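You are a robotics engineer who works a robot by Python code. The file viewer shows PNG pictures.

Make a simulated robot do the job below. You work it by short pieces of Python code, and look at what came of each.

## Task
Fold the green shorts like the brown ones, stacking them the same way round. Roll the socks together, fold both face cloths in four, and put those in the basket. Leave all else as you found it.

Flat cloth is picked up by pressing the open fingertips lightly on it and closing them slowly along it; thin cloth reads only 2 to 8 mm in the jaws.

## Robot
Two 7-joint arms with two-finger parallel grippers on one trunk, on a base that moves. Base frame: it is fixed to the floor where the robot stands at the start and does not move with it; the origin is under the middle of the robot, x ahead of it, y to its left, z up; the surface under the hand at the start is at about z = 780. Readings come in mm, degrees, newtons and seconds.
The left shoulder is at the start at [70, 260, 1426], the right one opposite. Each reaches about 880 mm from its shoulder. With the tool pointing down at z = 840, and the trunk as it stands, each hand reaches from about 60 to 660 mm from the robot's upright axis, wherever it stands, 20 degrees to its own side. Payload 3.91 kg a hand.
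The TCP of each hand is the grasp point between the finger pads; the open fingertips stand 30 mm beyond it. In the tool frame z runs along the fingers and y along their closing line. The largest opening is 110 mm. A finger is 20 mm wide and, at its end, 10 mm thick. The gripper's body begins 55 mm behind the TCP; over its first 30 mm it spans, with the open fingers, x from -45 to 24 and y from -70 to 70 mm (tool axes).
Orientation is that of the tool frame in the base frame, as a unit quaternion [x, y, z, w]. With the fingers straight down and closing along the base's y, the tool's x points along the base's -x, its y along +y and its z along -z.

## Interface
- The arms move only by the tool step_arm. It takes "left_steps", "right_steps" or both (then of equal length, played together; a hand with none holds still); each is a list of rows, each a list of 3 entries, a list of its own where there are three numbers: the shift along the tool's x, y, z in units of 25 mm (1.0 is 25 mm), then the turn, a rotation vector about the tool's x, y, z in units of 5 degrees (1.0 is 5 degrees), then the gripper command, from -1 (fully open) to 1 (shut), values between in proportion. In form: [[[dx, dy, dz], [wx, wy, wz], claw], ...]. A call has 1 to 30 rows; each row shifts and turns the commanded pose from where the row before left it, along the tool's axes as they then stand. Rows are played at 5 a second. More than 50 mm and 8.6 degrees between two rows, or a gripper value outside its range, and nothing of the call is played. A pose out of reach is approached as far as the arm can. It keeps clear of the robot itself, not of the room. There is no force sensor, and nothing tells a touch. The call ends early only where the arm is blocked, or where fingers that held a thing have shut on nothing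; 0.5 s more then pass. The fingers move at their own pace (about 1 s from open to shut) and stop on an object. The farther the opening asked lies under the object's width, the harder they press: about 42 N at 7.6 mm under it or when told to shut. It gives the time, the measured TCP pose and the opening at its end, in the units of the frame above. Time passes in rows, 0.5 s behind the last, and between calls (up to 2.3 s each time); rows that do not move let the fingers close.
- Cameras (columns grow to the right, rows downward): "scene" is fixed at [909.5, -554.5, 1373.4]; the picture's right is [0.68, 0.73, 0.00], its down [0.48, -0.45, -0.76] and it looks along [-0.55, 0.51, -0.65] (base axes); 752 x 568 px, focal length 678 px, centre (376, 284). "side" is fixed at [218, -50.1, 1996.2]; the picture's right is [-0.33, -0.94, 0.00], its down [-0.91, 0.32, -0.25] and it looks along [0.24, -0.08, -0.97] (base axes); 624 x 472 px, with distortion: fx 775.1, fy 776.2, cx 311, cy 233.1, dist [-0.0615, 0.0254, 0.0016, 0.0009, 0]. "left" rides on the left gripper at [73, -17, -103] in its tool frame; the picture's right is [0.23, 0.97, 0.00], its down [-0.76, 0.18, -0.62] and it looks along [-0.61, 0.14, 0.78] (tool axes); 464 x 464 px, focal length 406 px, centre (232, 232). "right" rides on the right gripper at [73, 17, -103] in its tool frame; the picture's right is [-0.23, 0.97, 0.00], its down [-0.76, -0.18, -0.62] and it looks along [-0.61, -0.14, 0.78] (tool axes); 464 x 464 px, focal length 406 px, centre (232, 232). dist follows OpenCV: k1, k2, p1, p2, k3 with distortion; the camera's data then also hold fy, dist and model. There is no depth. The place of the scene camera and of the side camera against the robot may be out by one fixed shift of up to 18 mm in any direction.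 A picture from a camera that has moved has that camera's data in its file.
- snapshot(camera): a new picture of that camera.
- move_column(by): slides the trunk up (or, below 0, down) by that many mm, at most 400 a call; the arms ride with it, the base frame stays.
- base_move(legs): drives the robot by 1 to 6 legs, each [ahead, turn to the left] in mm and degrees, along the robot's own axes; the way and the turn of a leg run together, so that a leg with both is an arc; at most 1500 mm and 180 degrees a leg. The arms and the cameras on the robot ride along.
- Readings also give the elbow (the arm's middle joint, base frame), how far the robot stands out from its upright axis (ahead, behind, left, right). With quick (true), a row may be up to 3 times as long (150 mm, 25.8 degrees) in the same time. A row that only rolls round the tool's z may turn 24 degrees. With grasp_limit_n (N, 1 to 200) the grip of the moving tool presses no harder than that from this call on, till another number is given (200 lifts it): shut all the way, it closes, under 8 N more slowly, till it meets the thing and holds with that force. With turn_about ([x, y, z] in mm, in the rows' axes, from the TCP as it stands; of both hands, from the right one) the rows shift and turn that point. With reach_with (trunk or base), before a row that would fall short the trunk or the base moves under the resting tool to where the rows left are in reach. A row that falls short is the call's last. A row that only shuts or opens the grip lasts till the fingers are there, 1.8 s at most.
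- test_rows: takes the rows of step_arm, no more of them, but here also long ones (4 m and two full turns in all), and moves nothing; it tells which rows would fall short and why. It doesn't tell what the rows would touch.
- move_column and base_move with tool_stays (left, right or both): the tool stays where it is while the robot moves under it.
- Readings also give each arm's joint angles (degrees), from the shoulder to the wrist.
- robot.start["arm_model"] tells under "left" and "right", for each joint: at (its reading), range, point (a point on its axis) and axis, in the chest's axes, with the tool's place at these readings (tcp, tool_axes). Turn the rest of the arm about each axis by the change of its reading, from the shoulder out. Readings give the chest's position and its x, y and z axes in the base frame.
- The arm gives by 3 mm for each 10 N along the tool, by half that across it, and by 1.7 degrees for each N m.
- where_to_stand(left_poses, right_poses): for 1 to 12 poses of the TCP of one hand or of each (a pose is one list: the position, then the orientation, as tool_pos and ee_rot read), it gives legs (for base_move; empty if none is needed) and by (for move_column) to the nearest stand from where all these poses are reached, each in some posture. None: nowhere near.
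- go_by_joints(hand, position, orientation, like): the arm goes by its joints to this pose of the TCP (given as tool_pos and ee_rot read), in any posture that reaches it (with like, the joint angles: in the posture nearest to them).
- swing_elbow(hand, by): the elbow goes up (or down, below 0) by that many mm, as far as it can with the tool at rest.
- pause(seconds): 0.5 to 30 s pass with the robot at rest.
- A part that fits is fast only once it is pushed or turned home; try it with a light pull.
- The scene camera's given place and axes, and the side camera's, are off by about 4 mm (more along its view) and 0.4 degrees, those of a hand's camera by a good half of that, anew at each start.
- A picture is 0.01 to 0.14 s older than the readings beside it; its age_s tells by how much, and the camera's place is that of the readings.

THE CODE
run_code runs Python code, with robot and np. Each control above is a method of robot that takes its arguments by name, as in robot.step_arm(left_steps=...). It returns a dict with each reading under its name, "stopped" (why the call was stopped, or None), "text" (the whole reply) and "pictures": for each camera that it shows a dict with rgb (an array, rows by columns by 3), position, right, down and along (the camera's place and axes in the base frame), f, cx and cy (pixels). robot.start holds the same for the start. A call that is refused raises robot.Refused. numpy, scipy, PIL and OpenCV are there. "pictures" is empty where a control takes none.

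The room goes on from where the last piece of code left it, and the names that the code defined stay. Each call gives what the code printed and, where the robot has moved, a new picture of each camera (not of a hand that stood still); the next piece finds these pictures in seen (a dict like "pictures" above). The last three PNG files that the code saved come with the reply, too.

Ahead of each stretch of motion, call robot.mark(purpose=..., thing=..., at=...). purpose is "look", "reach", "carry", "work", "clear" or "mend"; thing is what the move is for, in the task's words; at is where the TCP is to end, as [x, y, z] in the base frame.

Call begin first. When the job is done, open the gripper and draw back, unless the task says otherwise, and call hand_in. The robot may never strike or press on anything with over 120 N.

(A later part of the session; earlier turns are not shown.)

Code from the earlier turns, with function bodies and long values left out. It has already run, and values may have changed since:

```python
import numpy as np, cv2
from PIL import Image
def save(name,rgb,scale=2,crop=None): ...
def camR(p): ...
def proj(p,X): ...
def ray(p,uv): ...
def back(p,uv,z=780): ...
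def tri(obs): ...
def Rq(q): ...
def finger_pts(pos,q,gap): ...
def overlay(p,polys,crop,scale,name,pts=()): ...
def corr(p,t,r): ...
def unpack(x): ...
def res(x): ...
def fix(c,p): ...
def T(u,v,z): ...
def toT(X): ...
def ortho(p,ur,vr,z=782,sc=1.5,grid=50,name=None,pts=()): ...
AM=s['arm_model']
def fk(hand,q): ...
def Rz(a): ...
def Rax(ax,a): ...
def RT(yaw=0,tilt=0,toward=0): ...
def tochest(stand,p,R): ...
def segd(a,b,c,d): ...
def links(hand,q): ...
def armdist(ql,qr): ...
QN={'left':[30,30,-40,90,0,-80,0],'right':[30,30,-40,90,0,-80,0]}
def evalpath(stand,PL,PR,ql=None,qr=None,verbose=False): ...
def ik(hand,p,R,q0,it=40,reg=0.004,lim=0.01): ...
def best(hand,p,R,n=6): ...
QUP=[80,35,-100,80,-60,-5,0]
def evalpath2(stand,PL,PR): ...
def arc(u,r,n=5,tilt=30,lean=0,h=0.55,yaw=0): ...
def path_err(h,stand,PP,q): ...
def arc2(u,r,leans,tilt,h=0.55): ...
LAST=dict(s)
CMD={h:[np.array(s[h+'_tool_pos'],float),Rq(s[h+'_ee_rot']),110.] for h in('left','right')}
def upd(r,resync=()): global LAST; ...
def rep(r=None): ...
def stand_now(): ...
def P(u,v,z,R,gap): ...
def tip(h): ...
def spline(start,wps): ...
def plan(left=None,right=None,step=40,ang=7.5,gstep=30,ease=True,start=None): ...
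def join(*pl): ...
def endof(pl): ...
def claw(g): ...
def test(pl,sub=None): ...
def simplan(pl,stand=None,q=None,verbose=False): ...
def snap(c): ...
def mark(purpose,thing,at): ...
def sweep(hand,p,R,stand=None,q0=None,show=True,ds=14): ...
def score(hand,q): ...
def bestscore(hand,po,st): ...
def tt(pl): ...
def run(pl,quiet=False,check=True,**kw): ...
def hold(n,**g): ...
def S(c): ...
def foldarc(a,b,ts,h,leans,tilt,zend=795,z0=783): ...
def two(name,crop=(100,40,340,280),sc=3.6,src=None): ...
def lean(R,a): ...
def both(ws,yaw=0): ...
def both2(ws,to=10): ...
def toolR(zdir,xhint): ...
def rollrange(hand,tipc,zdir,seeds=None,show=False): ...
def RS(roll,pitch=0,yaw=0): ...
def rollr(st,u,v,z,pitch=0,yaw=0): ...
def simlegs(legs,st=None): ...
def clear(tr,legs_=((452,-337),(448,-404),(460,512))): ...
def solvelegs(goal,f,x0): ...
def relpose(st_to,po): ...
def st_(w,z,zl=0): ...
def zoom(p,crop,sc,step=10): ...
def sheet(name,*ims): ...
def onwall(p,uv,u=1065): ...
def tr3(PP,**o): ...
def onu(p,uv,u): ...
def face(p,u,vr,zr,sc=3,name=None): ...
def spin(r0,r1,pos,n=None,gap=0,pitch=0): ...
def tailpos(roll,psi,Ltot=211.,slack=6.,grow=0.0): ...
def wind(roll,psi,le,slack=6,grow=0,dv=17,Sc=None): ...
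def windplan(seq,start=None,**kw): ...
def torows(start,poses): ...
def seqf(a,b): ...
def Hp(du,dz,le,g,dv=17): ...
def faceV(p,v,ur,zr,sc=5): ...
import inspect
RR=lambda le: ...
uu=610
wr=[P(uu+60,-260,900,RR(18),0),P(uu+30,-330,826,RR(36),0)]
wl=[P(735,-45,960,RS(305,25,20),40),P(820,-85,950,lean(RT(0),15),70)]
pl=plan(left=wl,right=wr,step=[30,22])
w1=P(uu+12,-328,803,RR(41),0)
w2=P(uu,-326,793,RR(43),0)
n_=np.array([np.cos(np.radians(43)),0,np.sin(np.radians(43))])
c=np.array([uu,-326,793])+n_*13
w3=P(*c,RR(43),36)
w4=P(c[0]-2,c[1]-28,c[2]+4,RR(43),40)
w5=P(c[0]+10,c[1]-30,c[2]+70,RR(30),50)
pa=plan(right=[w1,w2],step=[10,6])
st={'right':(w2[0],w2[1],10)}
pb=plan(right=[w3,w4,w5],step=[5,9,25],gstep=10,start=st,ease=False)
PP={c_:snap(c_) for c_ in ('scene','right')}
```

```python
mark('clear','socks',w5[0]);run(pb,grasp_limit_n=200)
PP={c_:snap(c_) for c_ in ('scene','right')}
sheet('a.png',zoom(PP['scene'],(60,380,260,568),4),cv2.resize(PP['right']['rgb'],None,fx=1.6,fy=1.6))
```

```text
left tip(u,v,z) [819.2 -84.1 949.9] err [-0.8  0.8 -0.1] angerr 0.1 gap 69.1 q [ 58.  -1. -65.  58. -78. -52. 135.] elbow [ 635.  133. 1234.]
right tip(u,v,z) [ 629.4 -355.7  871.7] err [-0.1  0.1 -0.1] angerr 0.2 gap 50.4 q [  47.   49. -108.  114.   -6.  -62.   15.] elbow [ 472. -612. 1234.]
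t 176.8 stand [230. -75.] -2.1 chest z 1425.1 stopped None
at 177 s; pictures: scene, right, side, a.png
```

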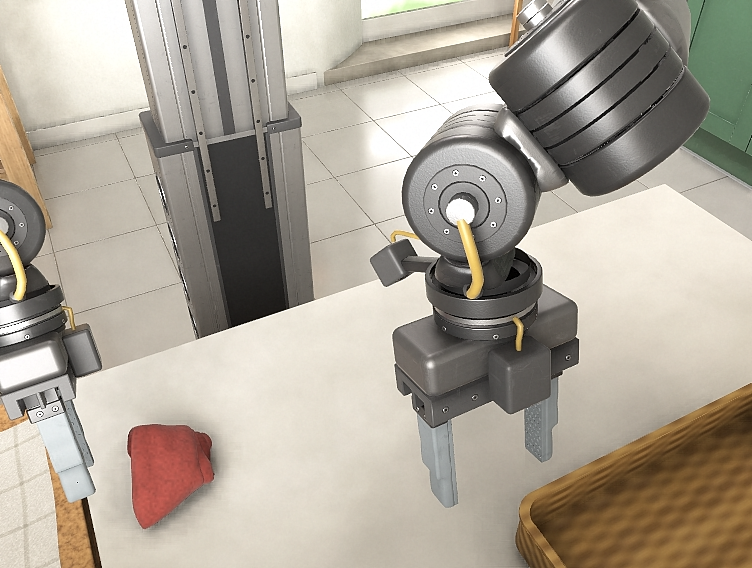

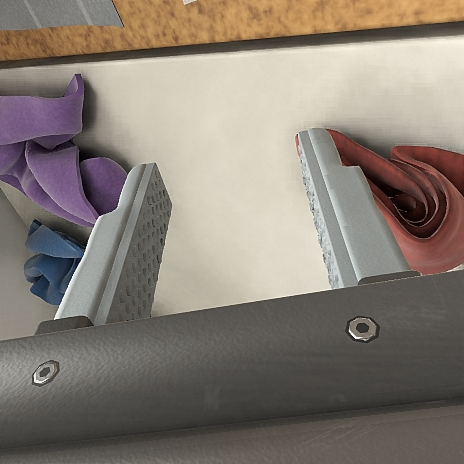

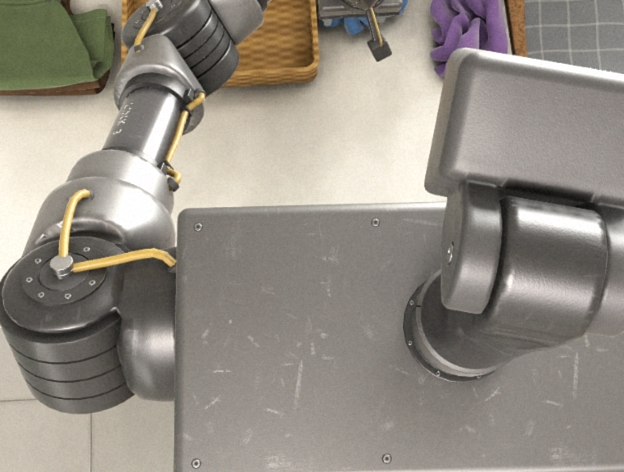

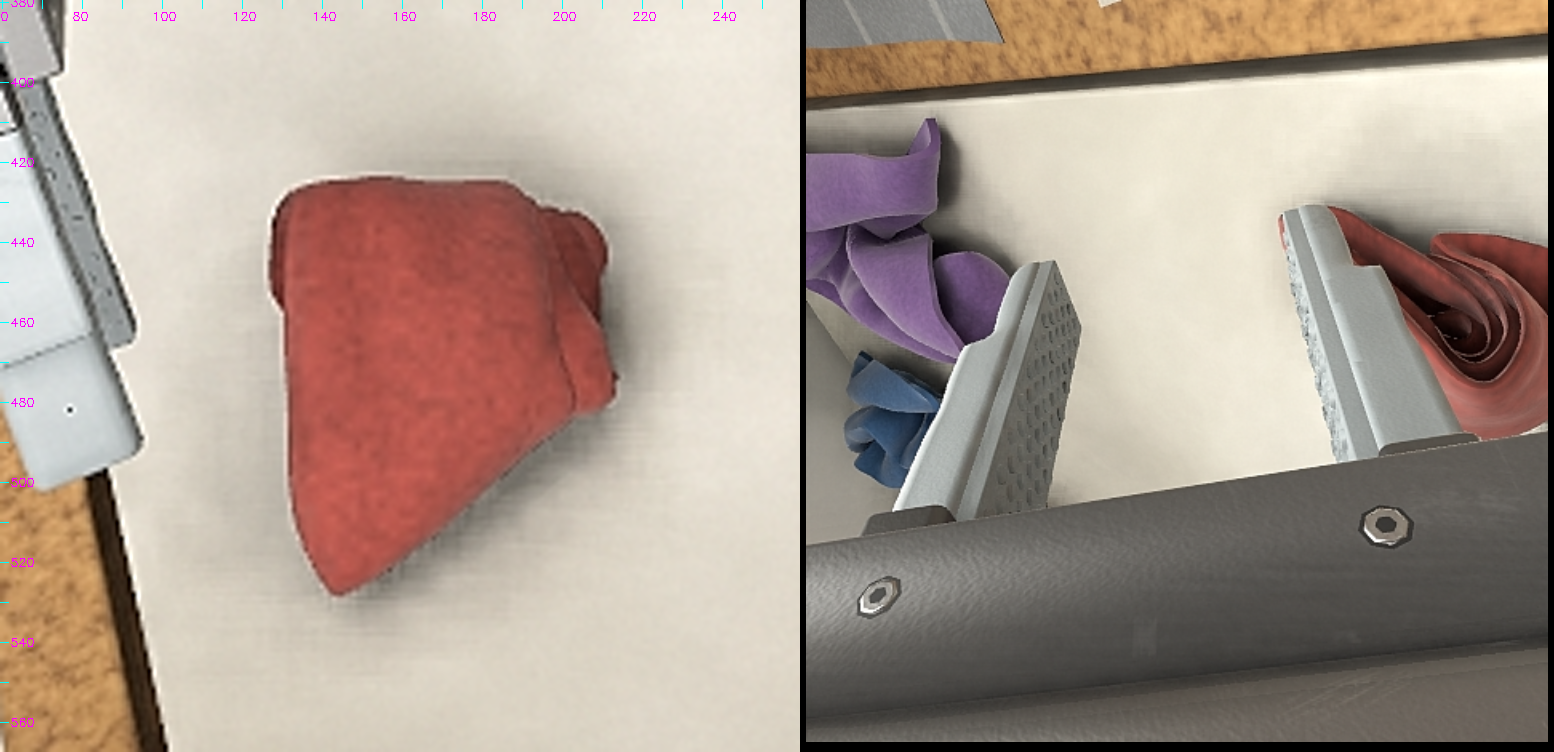

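```python
PP={c:snap(c) for c in ('scene','side','left','right')}
# average several frames against the grain
def avg(c,n=4):
    ps=[snap(c) for _ in range(n)];p=dict(ps[0]);p['rgb']=np.mean([q['rgb'].astype(float) for q in ps],0).round().astype(np.uint8);return p
L1=avg('left',2)
Image.fromarray(zoom(L1,(60,40,290,245),5)).save('a.png')
ortho(L1,(830,1070),(-240,0),z=795,sc=4,grid=20,name='b.png')
R1=PP['right']
Image.fromarray(zoom(R1,(0,60,140,320),4)).save('c.png')
```

```text
at 177 s; pictures: a.png, b.png, c.png
```

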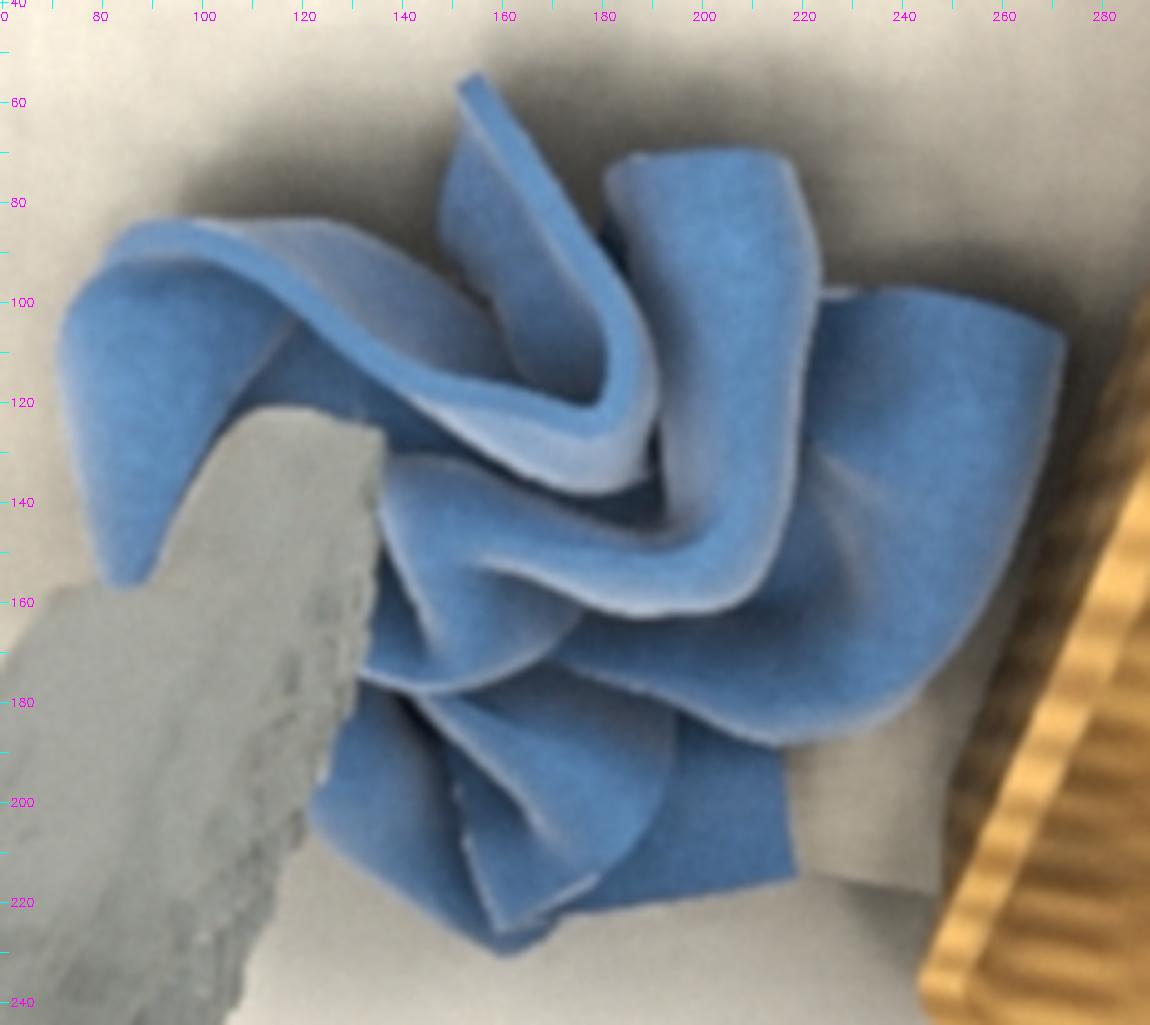

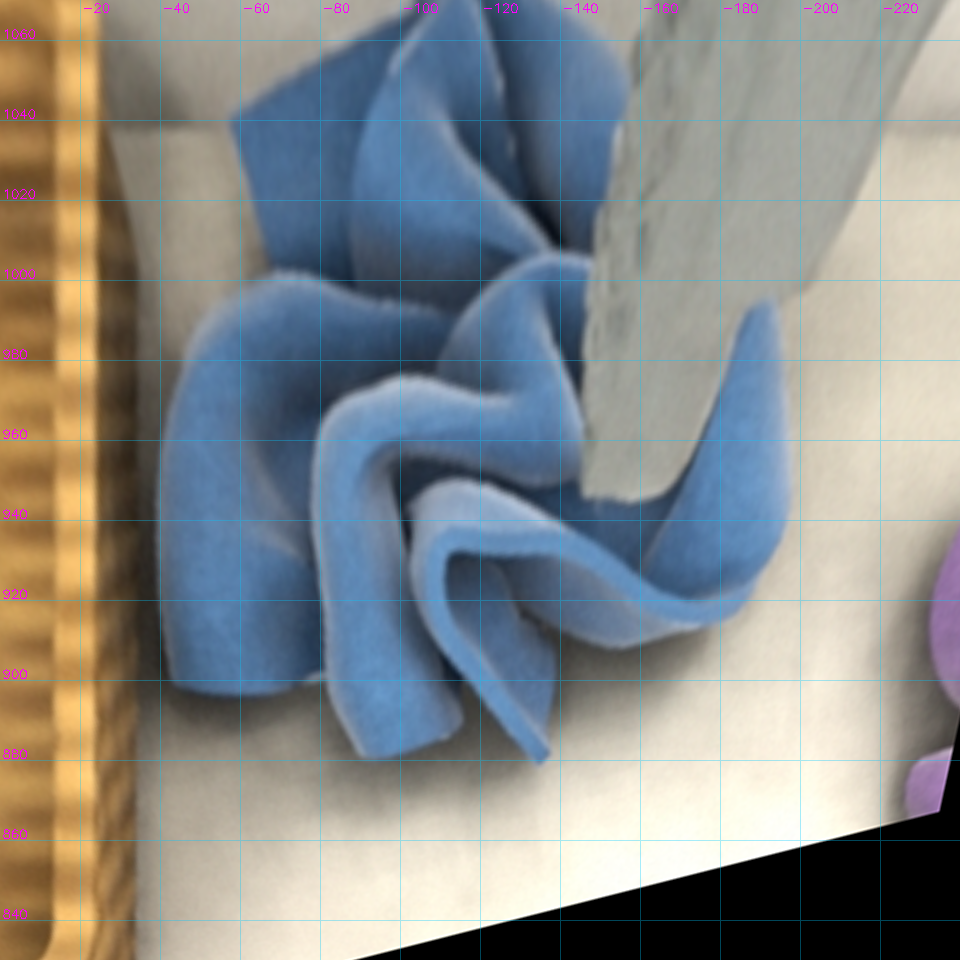

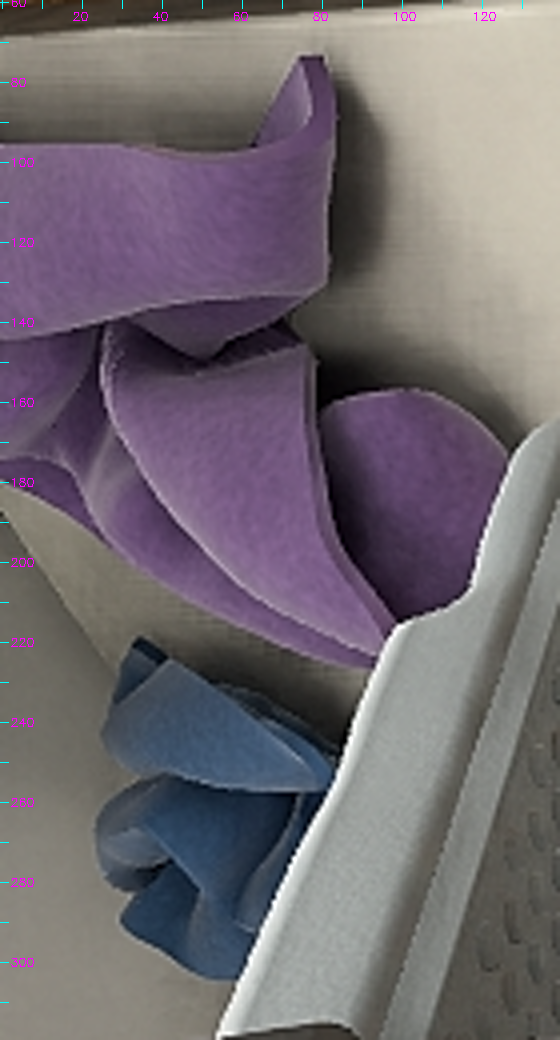

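```python
w=P(875,-275,925,RT(62,14,-118),100)
pl=plan(right=[w],step=35);print(tt(pl),simplan(pl)[:2])
mark('reach','blue face cloth',w[0]);run(pl)
R2=snap('right');L1=snap('left')
Image.fromarray(cv2.resize(R2['rgb'],None,fx=2,fy=2,interpolation=cv2.INTER_CUBIC)).save('a.png')
```

```text
every row is in reach (0, 224)
left tip(u,v,z) [819.3 -83.6 949.9] err [-0.6  1.4 -0.1] angerr 0.1 gap 69.1 q [ 58.  -1. -65.  58. -78. -52. 135.] elbow [ 635.  133. 1233.]
right tip(u,v,z) [ 874.7 -273.5  923.9] err [-0.1  1.6 -1.1] angerr 0.4 gap 100.3 q [ 67.  14. -83.  42. -63.  -6.  48.] elbow [ 634. -416. 1282.]
t 179.0 stand [230. -75.] -2.1 chest z 1424.6 stopped None
at 179 s; pictures: scene, right, side, a.png
```

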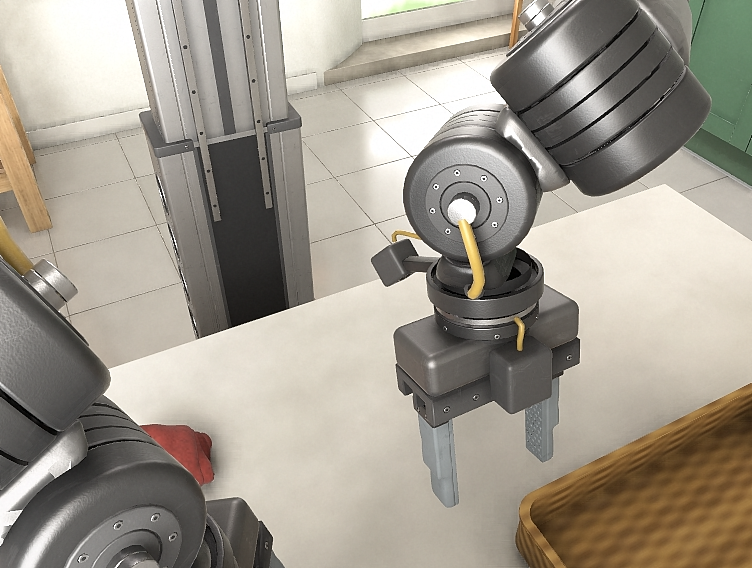

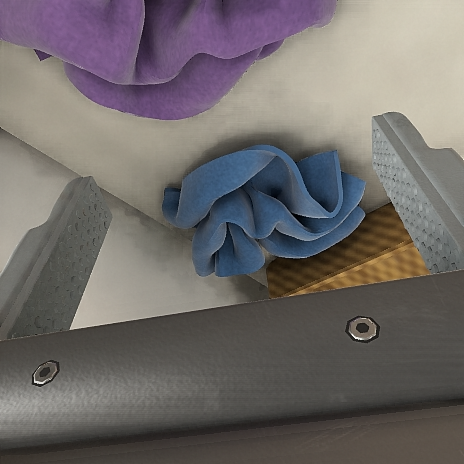

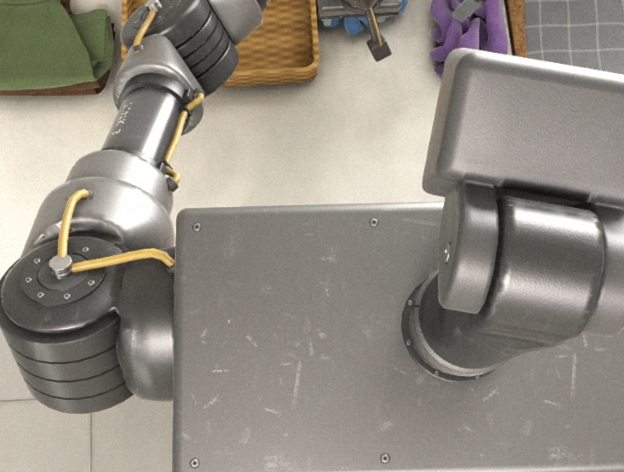

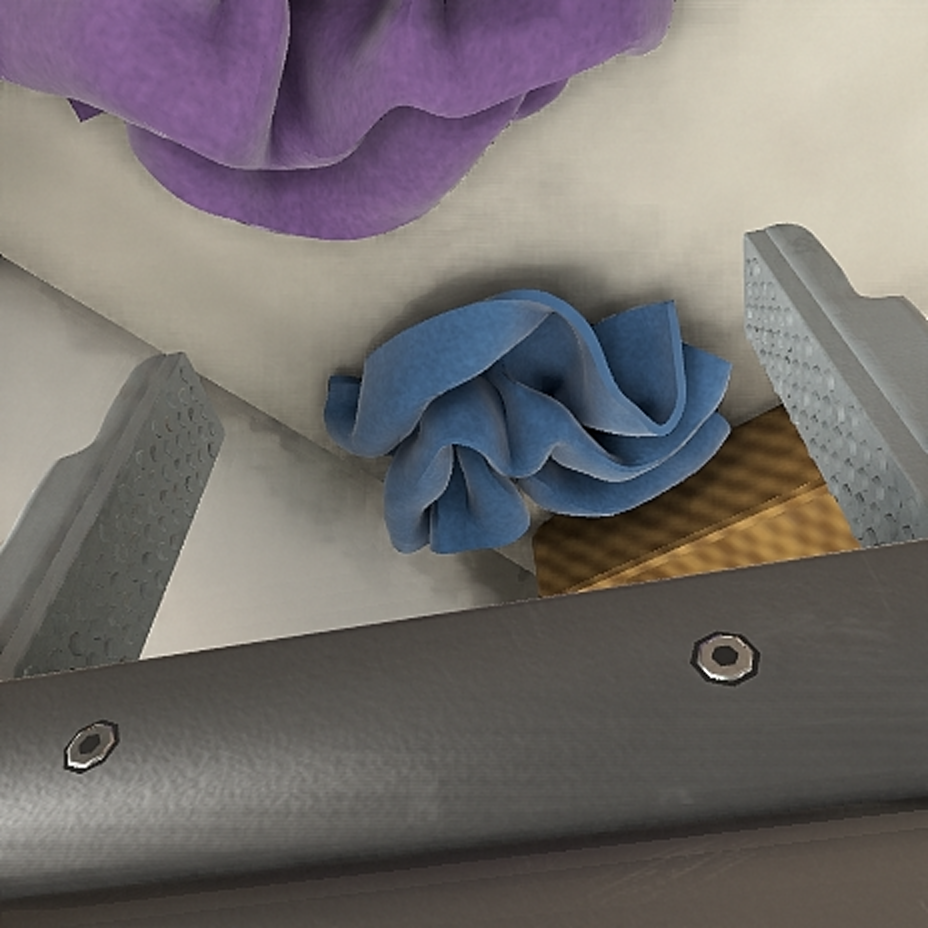

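```python
Image.fromarray(zoom(R2,(150,130,380,290),6)).save('a.png')
PP={'left':L1,'right':R2}
print('C',tr3(PP,left=(154,55),right=(337,150)))
print('loop',tr3(PP,left=(181,124),right=(331,216)))
print('A',tr3(PP,left=(272,107),right=(365,212)))
print('fold',tr3(PP,left=(215,71),right=(365,183)))
print('bend',tr3(PP,left=(88,88),right=(268,150)))
for n,px in dict(a=(165,188),b=(178,188),c=(163,212),d=(180,227)).items(): print(n,toT(back(R2,np.array(px,float),782)).round(),toT(back(R2,np.array(px,float),810)).round())
```

```text
C (array([ 877., -135.,  797.]), [1.5, 1.2])
loop (array([ 905., -108.,  830.]), [0.3, 0.3])
A (array([898., -44., 794.]), [2.9, 2.2])
fold (array([876., -92., 803.]), [0.4, 0.4])
bend (array([ 912., -179.,  805.]), [0.3, 0.3])
a [1015. -189.  782.] [ 992. -208.  810.]
b [1006. -181.  782.] [ 985. -201.  810.]
c [1040. -169.  782.] [1015. -190.  810.]
d [1045. -142.  782.] [1019. -166.  810.]
at 179 s; pictures: a.png
```

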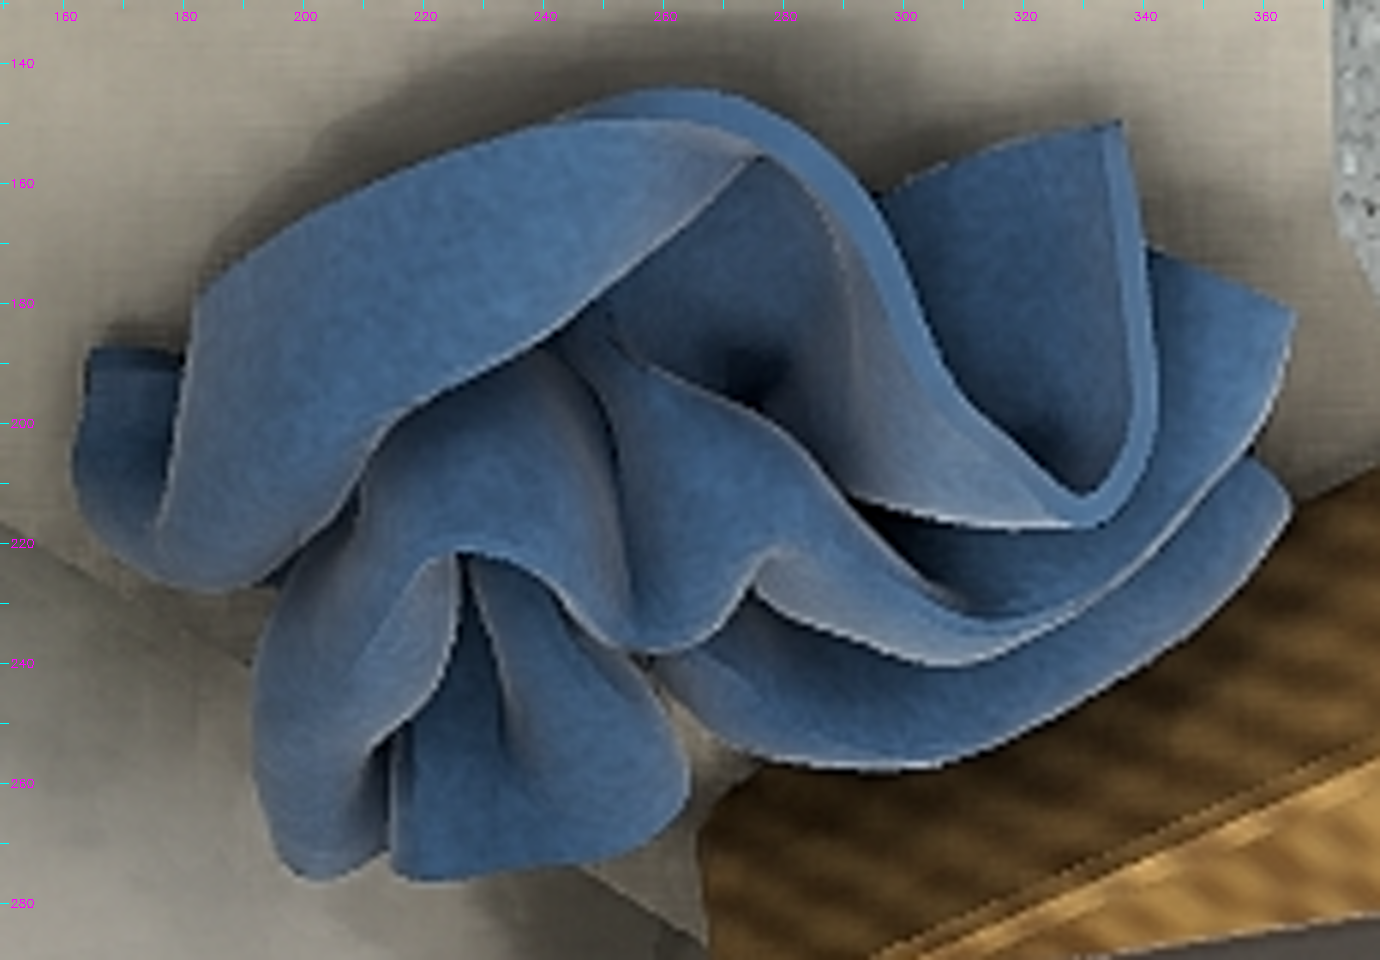

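```python
def curve3(pa,ca,pb,cb,n=8):
    "points of polyline ca (camera pa) matched to polyline cb (camera pb) by epipolar crossing"
    def dens(c,m):
        c=np.array(c,float);s=np.r_[0,np.cumsum(np.linalg.norm(np.diff(c,axis=0),axis=1))];t=np.linspace(0,s[-1],m)
        return np.c_[np.interp(t,s,c[:,0]),np.interp(t,s,c[:,1])]
    B=dens(cb,80);out=[]
    for a in dens(ca,n):
        best_=None
        for b in B:
            X,e=tri([(pa,a),(pb,b)]);er=sum(np.hypot(*k) for k in e)
            if best_ is None or er<best_[0]:best_=(er,X)
        out.append(np.r_[toT(best_[1]),best_[0]])
    return np.array(out).round(1)
print(curve3(L1,[(155,55),(166,73),(177,90),(185,105),(185,118)],R2,[(335,150),(337,170),(340,190),(339,205),(333,214)]))
print(curve3(L1,[(152,57),(150,68),(147,82),(151,93),(158,101)],R2,[(335,150),(320,153),(307,157),(297,162)]))
```

```text
[[ 8.787e+02 -1.341e+02  7.965e+02  2.000e-01]
 [ 8.816e+02 -1.295e+02  8.010e+02  1.000e-01]
 [ 8.844e+02 -1.249e+02  8.050e+02  3.000e-01]
 [ 8.870e+02 -1.201e+02  8.097e+02  1.000e-01]
 [ 8.896e+02 -1.152e+02  8.144e+02  2.000e-01]
 [ 8.930e+02 -1.109e+02  8.184e+02  2.000e-01]
 [ 8.966e+02 -1.074e+02  8.229e+02  1.000e-01]
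 [ 9.020e+02 -1.062e+02  8.266e+02  3.000e-01]]
[[ 8.817e+02 -1.363e+02  7.951e+02  1.000e-01]
 [ 8.891e+02 -1.372e+02  7.921e+02  1.000e-01]
 [ 8.959e+02 -1.380e+02  7.904e+02  2.000e-01]
 [ 9.024e+02 -1.389e+02  7.894e+02  1.000e-01]
 [ 9.084e+02 -1.390e+02  7.887e+02  2.000e-01]
 [ 9.117e+02 -1.373e+02  7.883e+02  5.100e+00]
 [ 9.142e+02 -1.349e+02  7.874e+02  1.060e+01]
 [ 9.169e+02 -1.318e+02  7.858e+02  1.570e+01]]
at 179 s; pictures: none, as the robot has not moved
```

```python
RG=Rz(-5)@lean(RT(28),45)
fT=toT(RG[:,2]);print('f',fT.round(2),'y',toT(RG[:,1]).round(2),'x',toT(RG[:,0]).round(2))
g=np.array([896,-131,796.])
Cc=np.array([878.5,-135,796]);h1=np.array([.39,.67,.63]);h2=np.array([.97,-.11,-.22])
Rt=np.stack([toT(RG[:,i]) for i in range(3)],1)
for n_,p in dict(C=Cc,h1_15=Cc+15*h1,h1_30=Cc+30*h1,h2_15=Cc+15*h2,h2_30=Cc+30*h2,lobe=np.array([880,-112,795]),lobe2=np.array([895,-105,805])).items(): print(n_,(Rt.T@(p-g)).round(1))
pre=g-45*fT
wr=[P(850,-215,895,Rz(10)@lean(RT(35),30),60),P(*pre,RG,34)]
wl=[P(740,20,965,RS(270,45,15),60),P(640,130,940,RS(200,8,0),50)]
pl=plan(left=wl,right=wr,step=35);print(len(pl['left']),tt(pl),simplan(pl))
q=simplan(pl)[2]
for po in (P(640,-110,1210,lean(RT(90),50),0),P(680,-130,1210,lean(RT(90),45),0)):
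    print('hang');sweep('right',po[0],po[1],ds=30)
```

```text
f [ 0.7  -0.06 -0.71] y [-0.25  0.91 -0.33] x [-0.66 -0.41 -0.62]
C [ 13.3   0.8 -12.1]
h1_15 [ -0.7   5.3 -15.3]
h1_30 [-14.6   9.8 -18.4]
h2_15 [ 6.4 -3.3  0.6]
h2_30 [-0.6 -7.4 13.3]
lobe [  3.4  21.7 -11.7]
lobe2 [-15.7  20.9  -8.7]
19 every row is in reach (0, 232, {'left': array([ 29.41322931,  49.39397302, -72.19369796,  72.99184395,
       -28.90870649,  56.86370186,  36.71352412]), 'right': array([ 43.86396022,   1.41827909, -92.90636182,  51.33941852,
         1.70200869, -52.00306272,  65.65208593])})
hang
no posture 24.962262829091657 5.408317533577118
hang
   [ 127  -21 -122  138  -75  -28  155] elbow [ 355 -100  193] margin 2
   [ 122  -18 -118  138  -82  -27  156] elbow [ 374 -115  174] margin 1
at 179 s; pictures: scene, side
```

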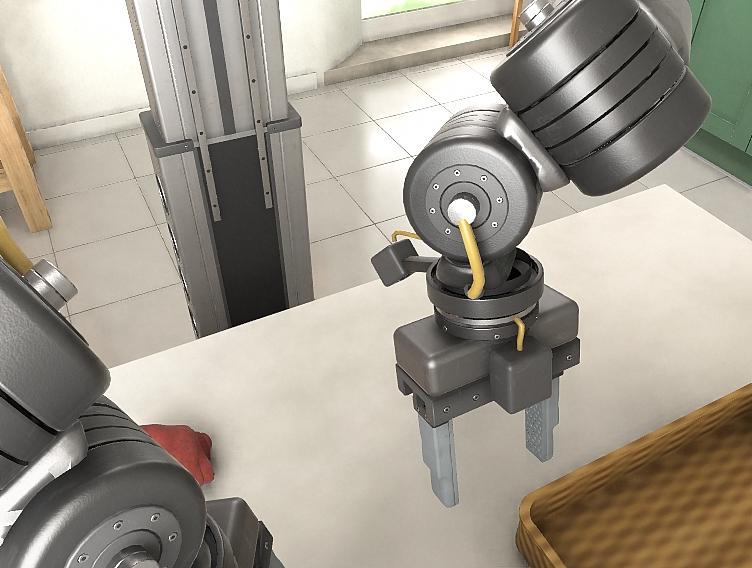

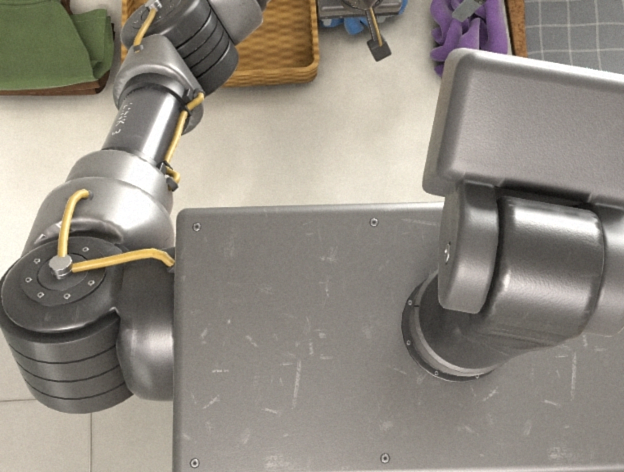

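```python
pre=g-32*fT
wr=[P(840,-200,890,Rz(5)@lean(RT(35),32),55),P(*pre,RG,32)]
wl=[P(775,45,985,RS(270,45,15),60),P(770,150,985,RS(215,10,0),50)]
pl=plan(left=wl,right=wr,step=[35,28]);print(len(pl['left']),tt(pl),simplan(pl)[:2])
mark('reach','blue face cloth',P(*g,RG,0)[0]);run(pl)
R3=snap('right')
def drawfing(p,im,tipc,R,gap,sc=1,off=(0,0),col=(255,255,0),L=25):
    X=T(*tipc)
    for s in(1,-1):
        pts=[X+R@np.array([a,s*gap/2,b]) for a,b in((10,-L),(10,0),(-10,0),(-10,-L))]
        uv=(proj(p,np.array(pts))-off+.5)*sc
        cv2.polylines(im,[uv.round().astype(np.int32)],False,col,1)
        pts=[X+R@np.array([a,s*(gap/2+b),0]) for a,b in((10,0),(10,10),(-10,10),(-10,0))]
        uv=(proj(p,np.array(pts))-off+.5)*sc
        cv2.polylines(im,[uv.round().astype(np.int32)],False,col,1)
    return im
im=zoom(R3,(100,0,380,260),4);drawfing(R3,im,g,RG,32,4,(100,0));Image.fromarray(im).save('a.png')
```

```text
17 every row is in reach (0, 232)
left tip(u,v,z) [769.4 151.1 984.8] err [-0.5  1.1 -0.3] angerr 0.3 gap 49.9 q [ 50.  39. -80.  46. -47.  69.  45.] elbow [ 562.  387. 1227.]
right tip(u,v,z) [ 872.3 -126.9  817.2] err [-1.   2.1 -1.2] angerr 0.4 gap 32.2 q [ 46.  -2. -98.  45.  -3. -48.  75.] elbow [ 562. -308. 1160.]
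t 182.8 stand [230. -75.] -2.1 chest z 1424.1 stopped None
at 183 s; pictures: scene, right, left, side, a.png
```

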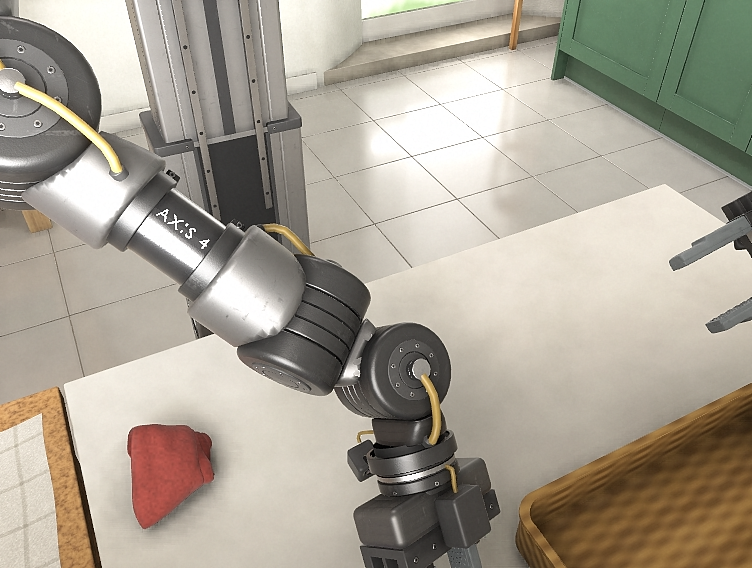

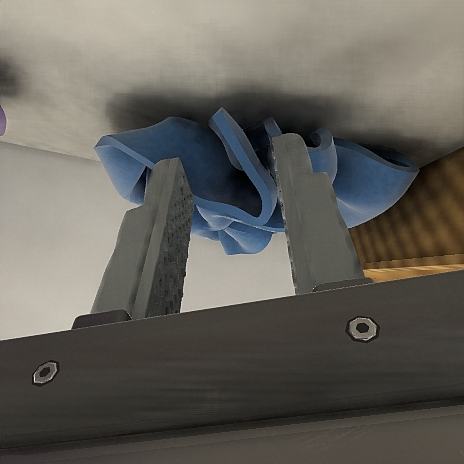

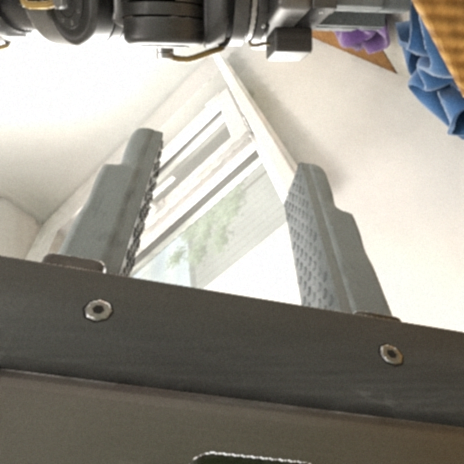

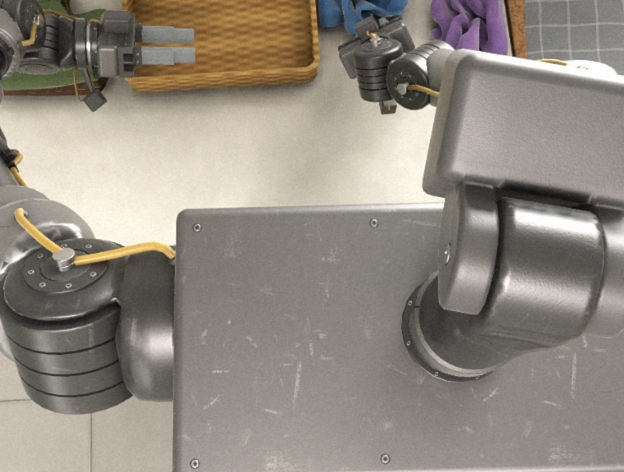

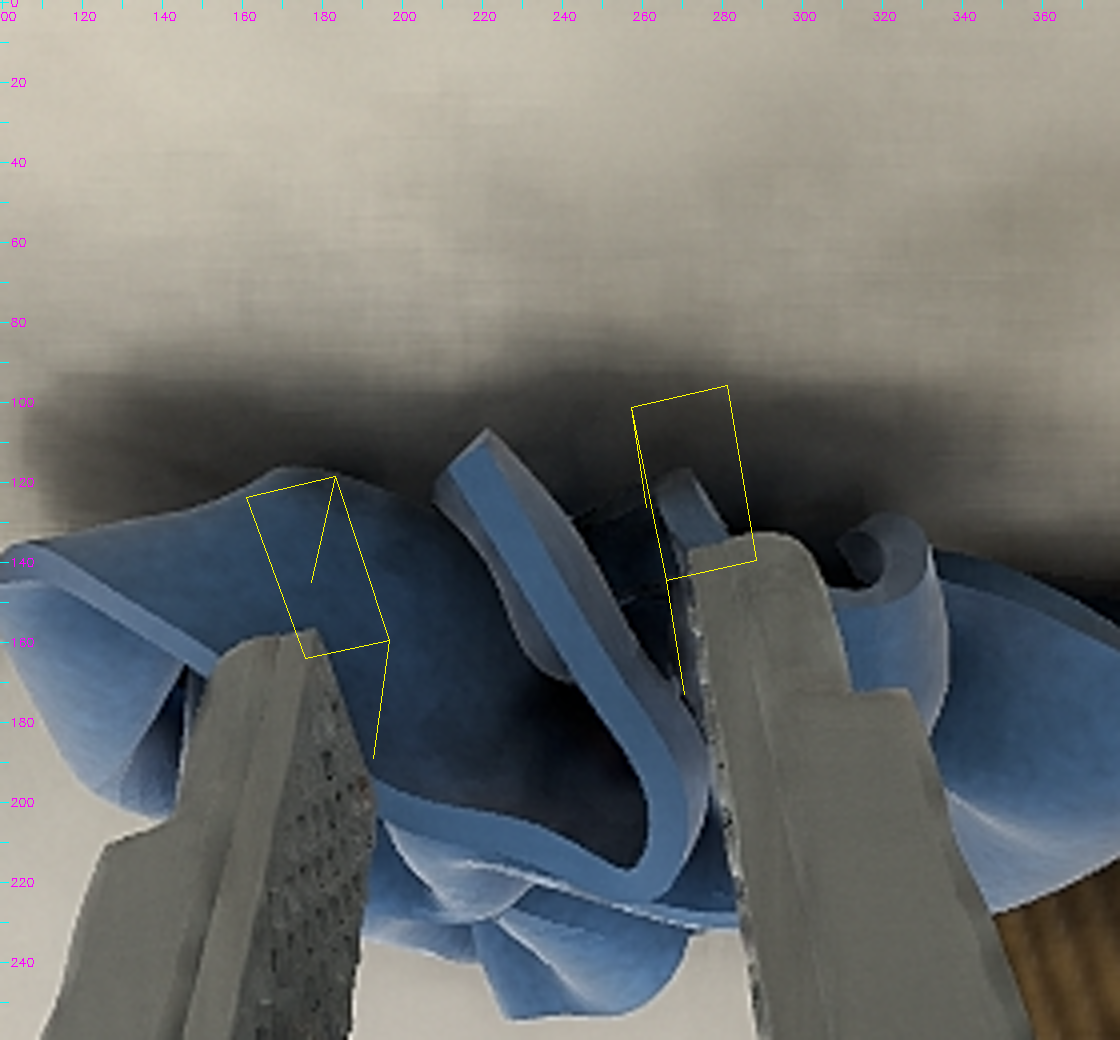

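```python
print(tr3({'l':L1,'r':R3},l=(154,55),r=(217,112)),tr3({'l':L1,'r':R3},l=(182,72),r=(270,120)))
yT=toT(RG[:,1])
g2=g-3*yT
w1=P(*g2,RG,31);w2=P(*(g2+2*yT),RG,0)
pl=join(plan(right=[w1,w2],step=10,gstep=10,ease=False),{'right':[w2]})
mark('reach','blue face cloth',w2[0]);run(pl)
R4=snap('right');Image.fromarray(zoom(R4,(100,40,380,280),4)).save('a.png')
```

```text
(array([ 880., -136.,  795.]), [0.6, 1.2]) (array([ 892., -114.,  789.]), [1.0, 1.7])
left tip(u,v,z) [769.3 151.6 984.3] err [-0.7  1.6 -0.7] angerr 0.4 gap 49.9 q [ 50.  39. -80.  46. -47.  69.  45.] elbow [ 562.  387. 1227.]
right tip(u,v,z) [ 895.2 -130.1  794.6] err [-1.   1.7 -1.7] angerr 0.2 gap 2.6 q [  45.  -13. -100.   16.   -3.  -31.   75.] elbow [ 544. -232. 1164.]
t 185.6 stand [230. -75.] -2.1 chest z 1424.9 stopped None
at 186 s; pictures: scene, right, side, a.png
```

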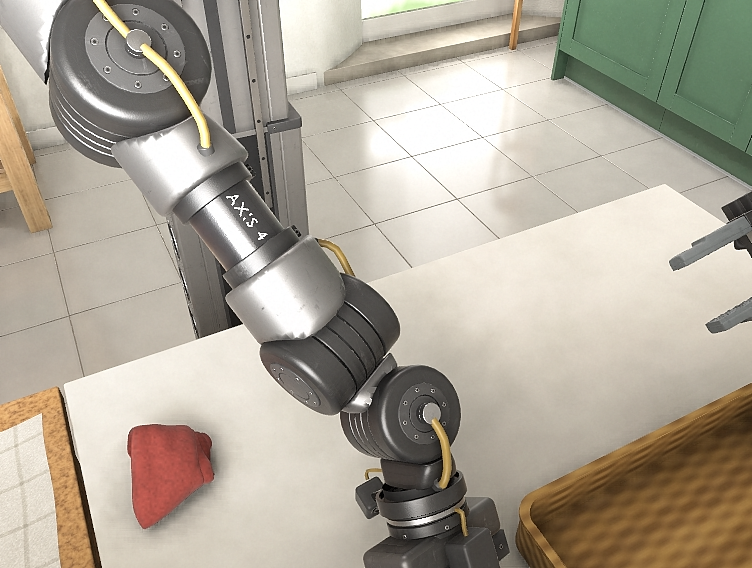

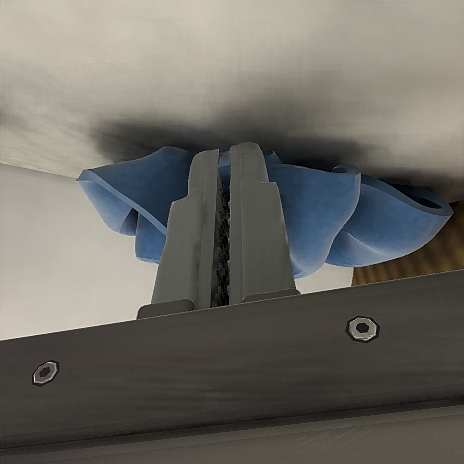

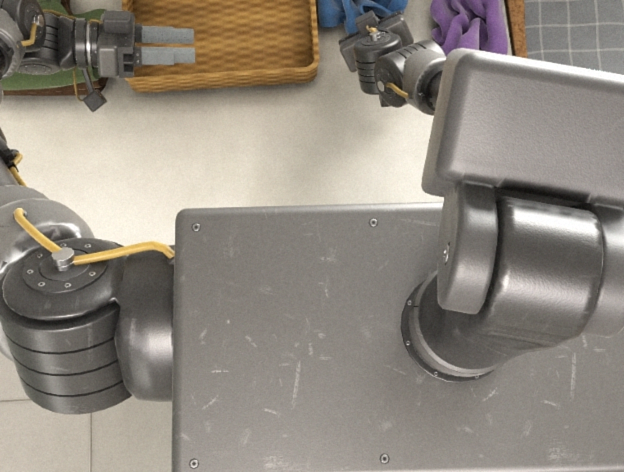

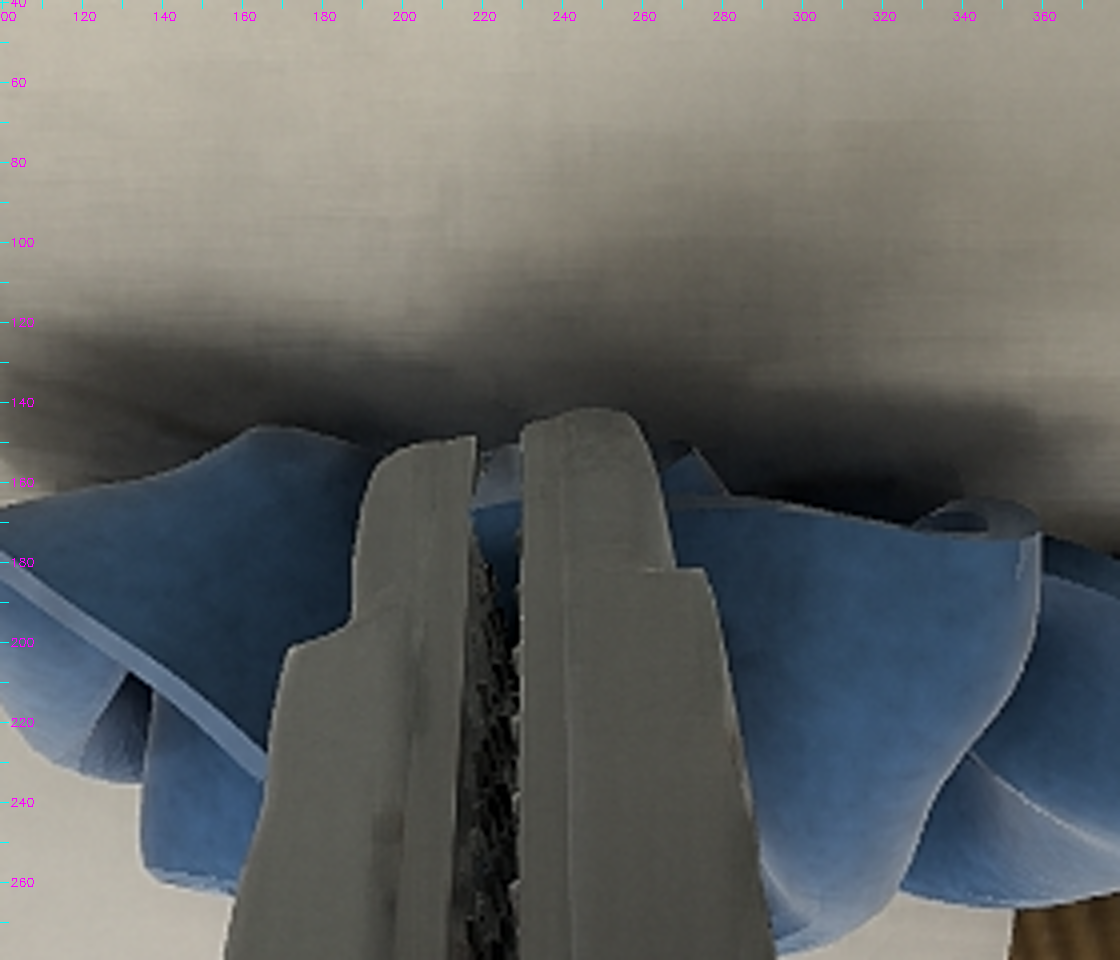

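```python
w1=P(880,-130,850,lean(RT(45),45),0);w2=P(850,-128,930,lean(RT(75),48),0)
pl=plan(right=[w1,w2],step=[15,25]);print(tt(pl))
mark('carry','blue face cloth',w2[0]);run(pl)
PP={c:snap(c) for c in ('scene','side','left','right')}
sheet('a.png',zoom(PP['right'],(100,40,380,300),3),zoom(PP['left'],(220,0,464,240),3))
```

```text
every row is in reach
left tip(u,v,z) [769.6 151.2 984.4] err [-0.4  1.2 -0.6] angerr 0.4 gap 49.9 q [ 50.  39. -80.  46. -47.  69.  45.] elbow [ 562.  386. 1228.]
right tip(u,v,z) [ 849.7 -127.   928.5] err [-0.2  1.1 -1.4] angerr 0.4 gap 2.6 q [  64.    7. -110.   79.  -26.  -62.   58.] elbow [ 625. -372. 1249.]
t 187.9 stand [230. -75.] -2.1 chest z 1425.3 stopped None
at 188 s; pictures: scene, right, side, a.png
```

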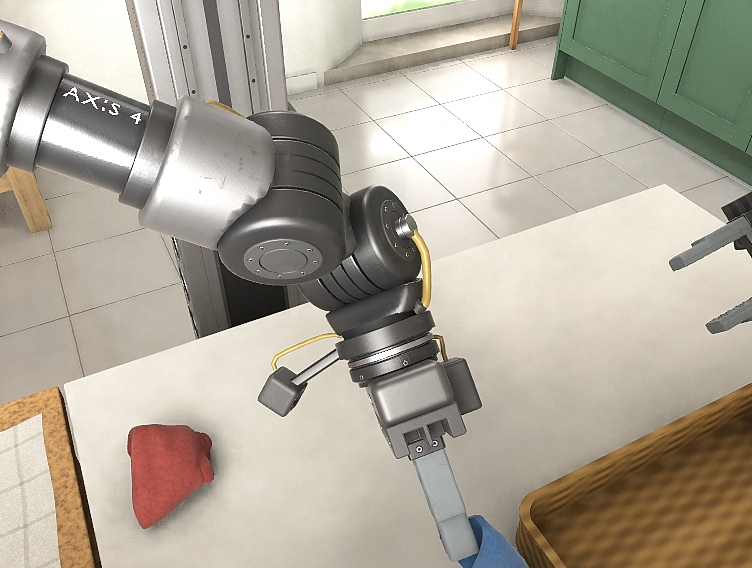

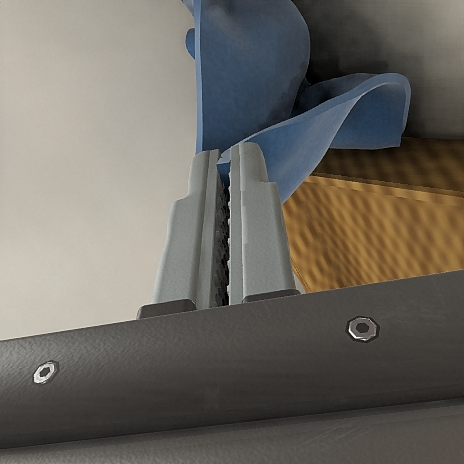

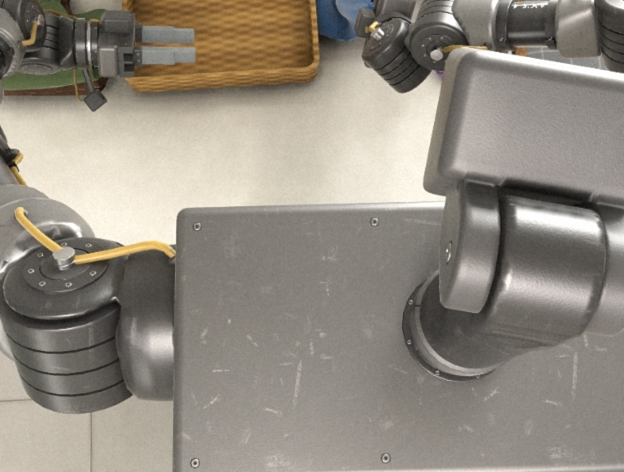

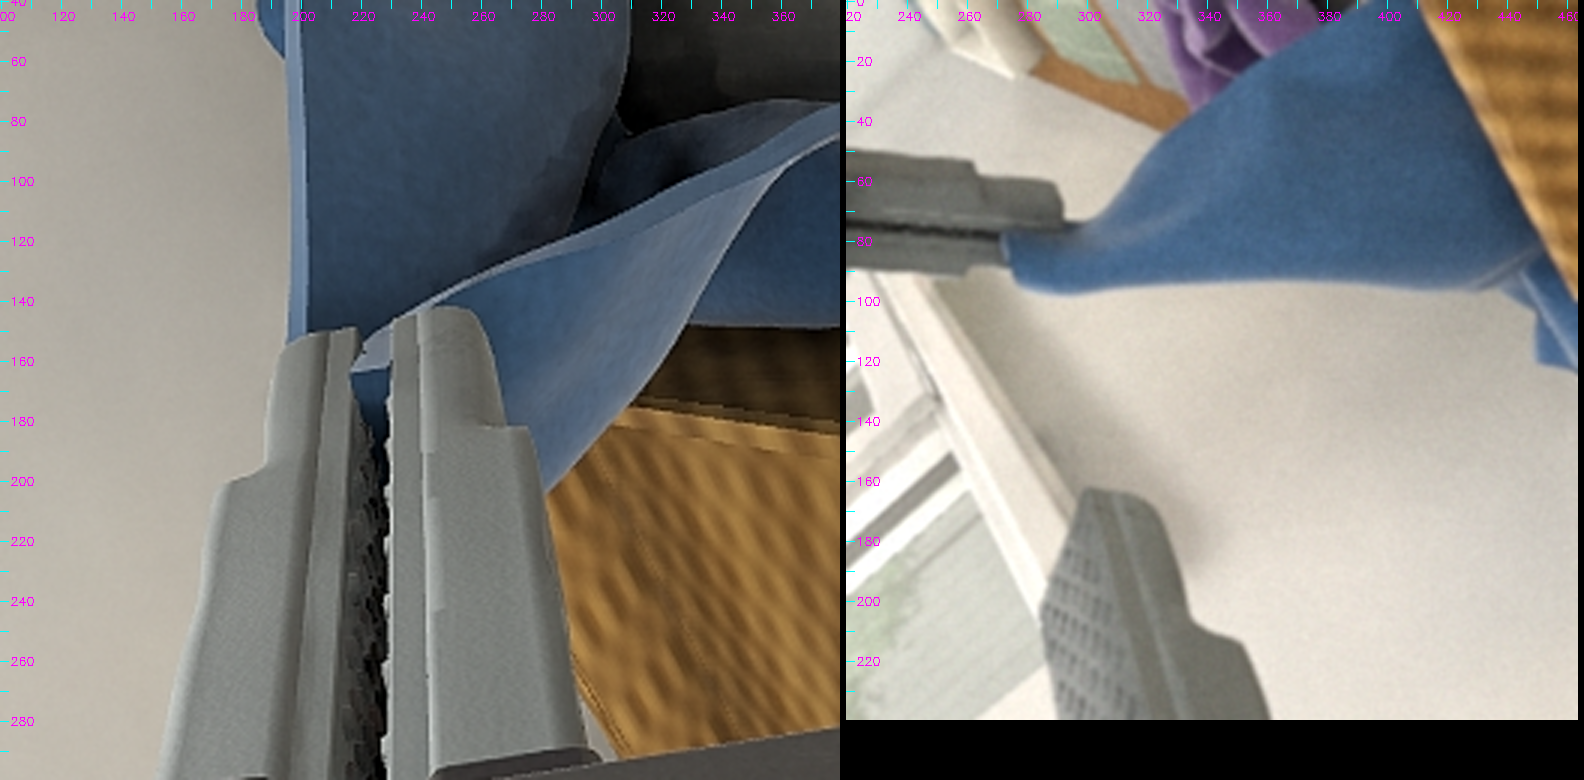

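```python
rep()
for top,le in (((820,-135,1205),55),((830,-140,1205),60),((800,-150,1200),62)):
    w1=P(845,-130,1060,lean(RT(88),52),0);w2=P(*top,lean(RT(90),le),0)
    pl=plan(right=[w1,w2],step=30);s=simplan(pl);print(top,le,tt(pl),s[:2],s[2]['right'].round())
```

```text
left tip(u,v,z) [769.6 151.2 984.4] err [-0.4  1.2 -0.6] angerr 0.4 gap 49.9 q [ 50.  39. -80.  46. -47.  69.  45.] elbow [ 562.  386. 1228.]
right tip(u,v,z) [ 849.7 -127.   928.5] err [-0.2  1.1 -1.4] angerr 0.4 gap 2.6 q [  64.    7. -110.   79.  -26.  -62.   58.] elbow [ 625. -372. 1249.]
t 187.9 stand [230. -75.] -2.1 chest z 1425.3 stopped None
(820, -135, 1205) 55 every row is in reach (0, 379) [  38.    4.  -41.  117.  -32. -103.  -20.]
(830, -140, 1205) 60 every row is in reach (0, 378) [ 42.   9. -46. 116. -39. -99.  -6.]
(800, -150, 1200) 62 every row is in reach (0, 378) [  42.   13.  -51.  123.  -38. -101.   -2.]
at 188 s; pictures: scene, side
```

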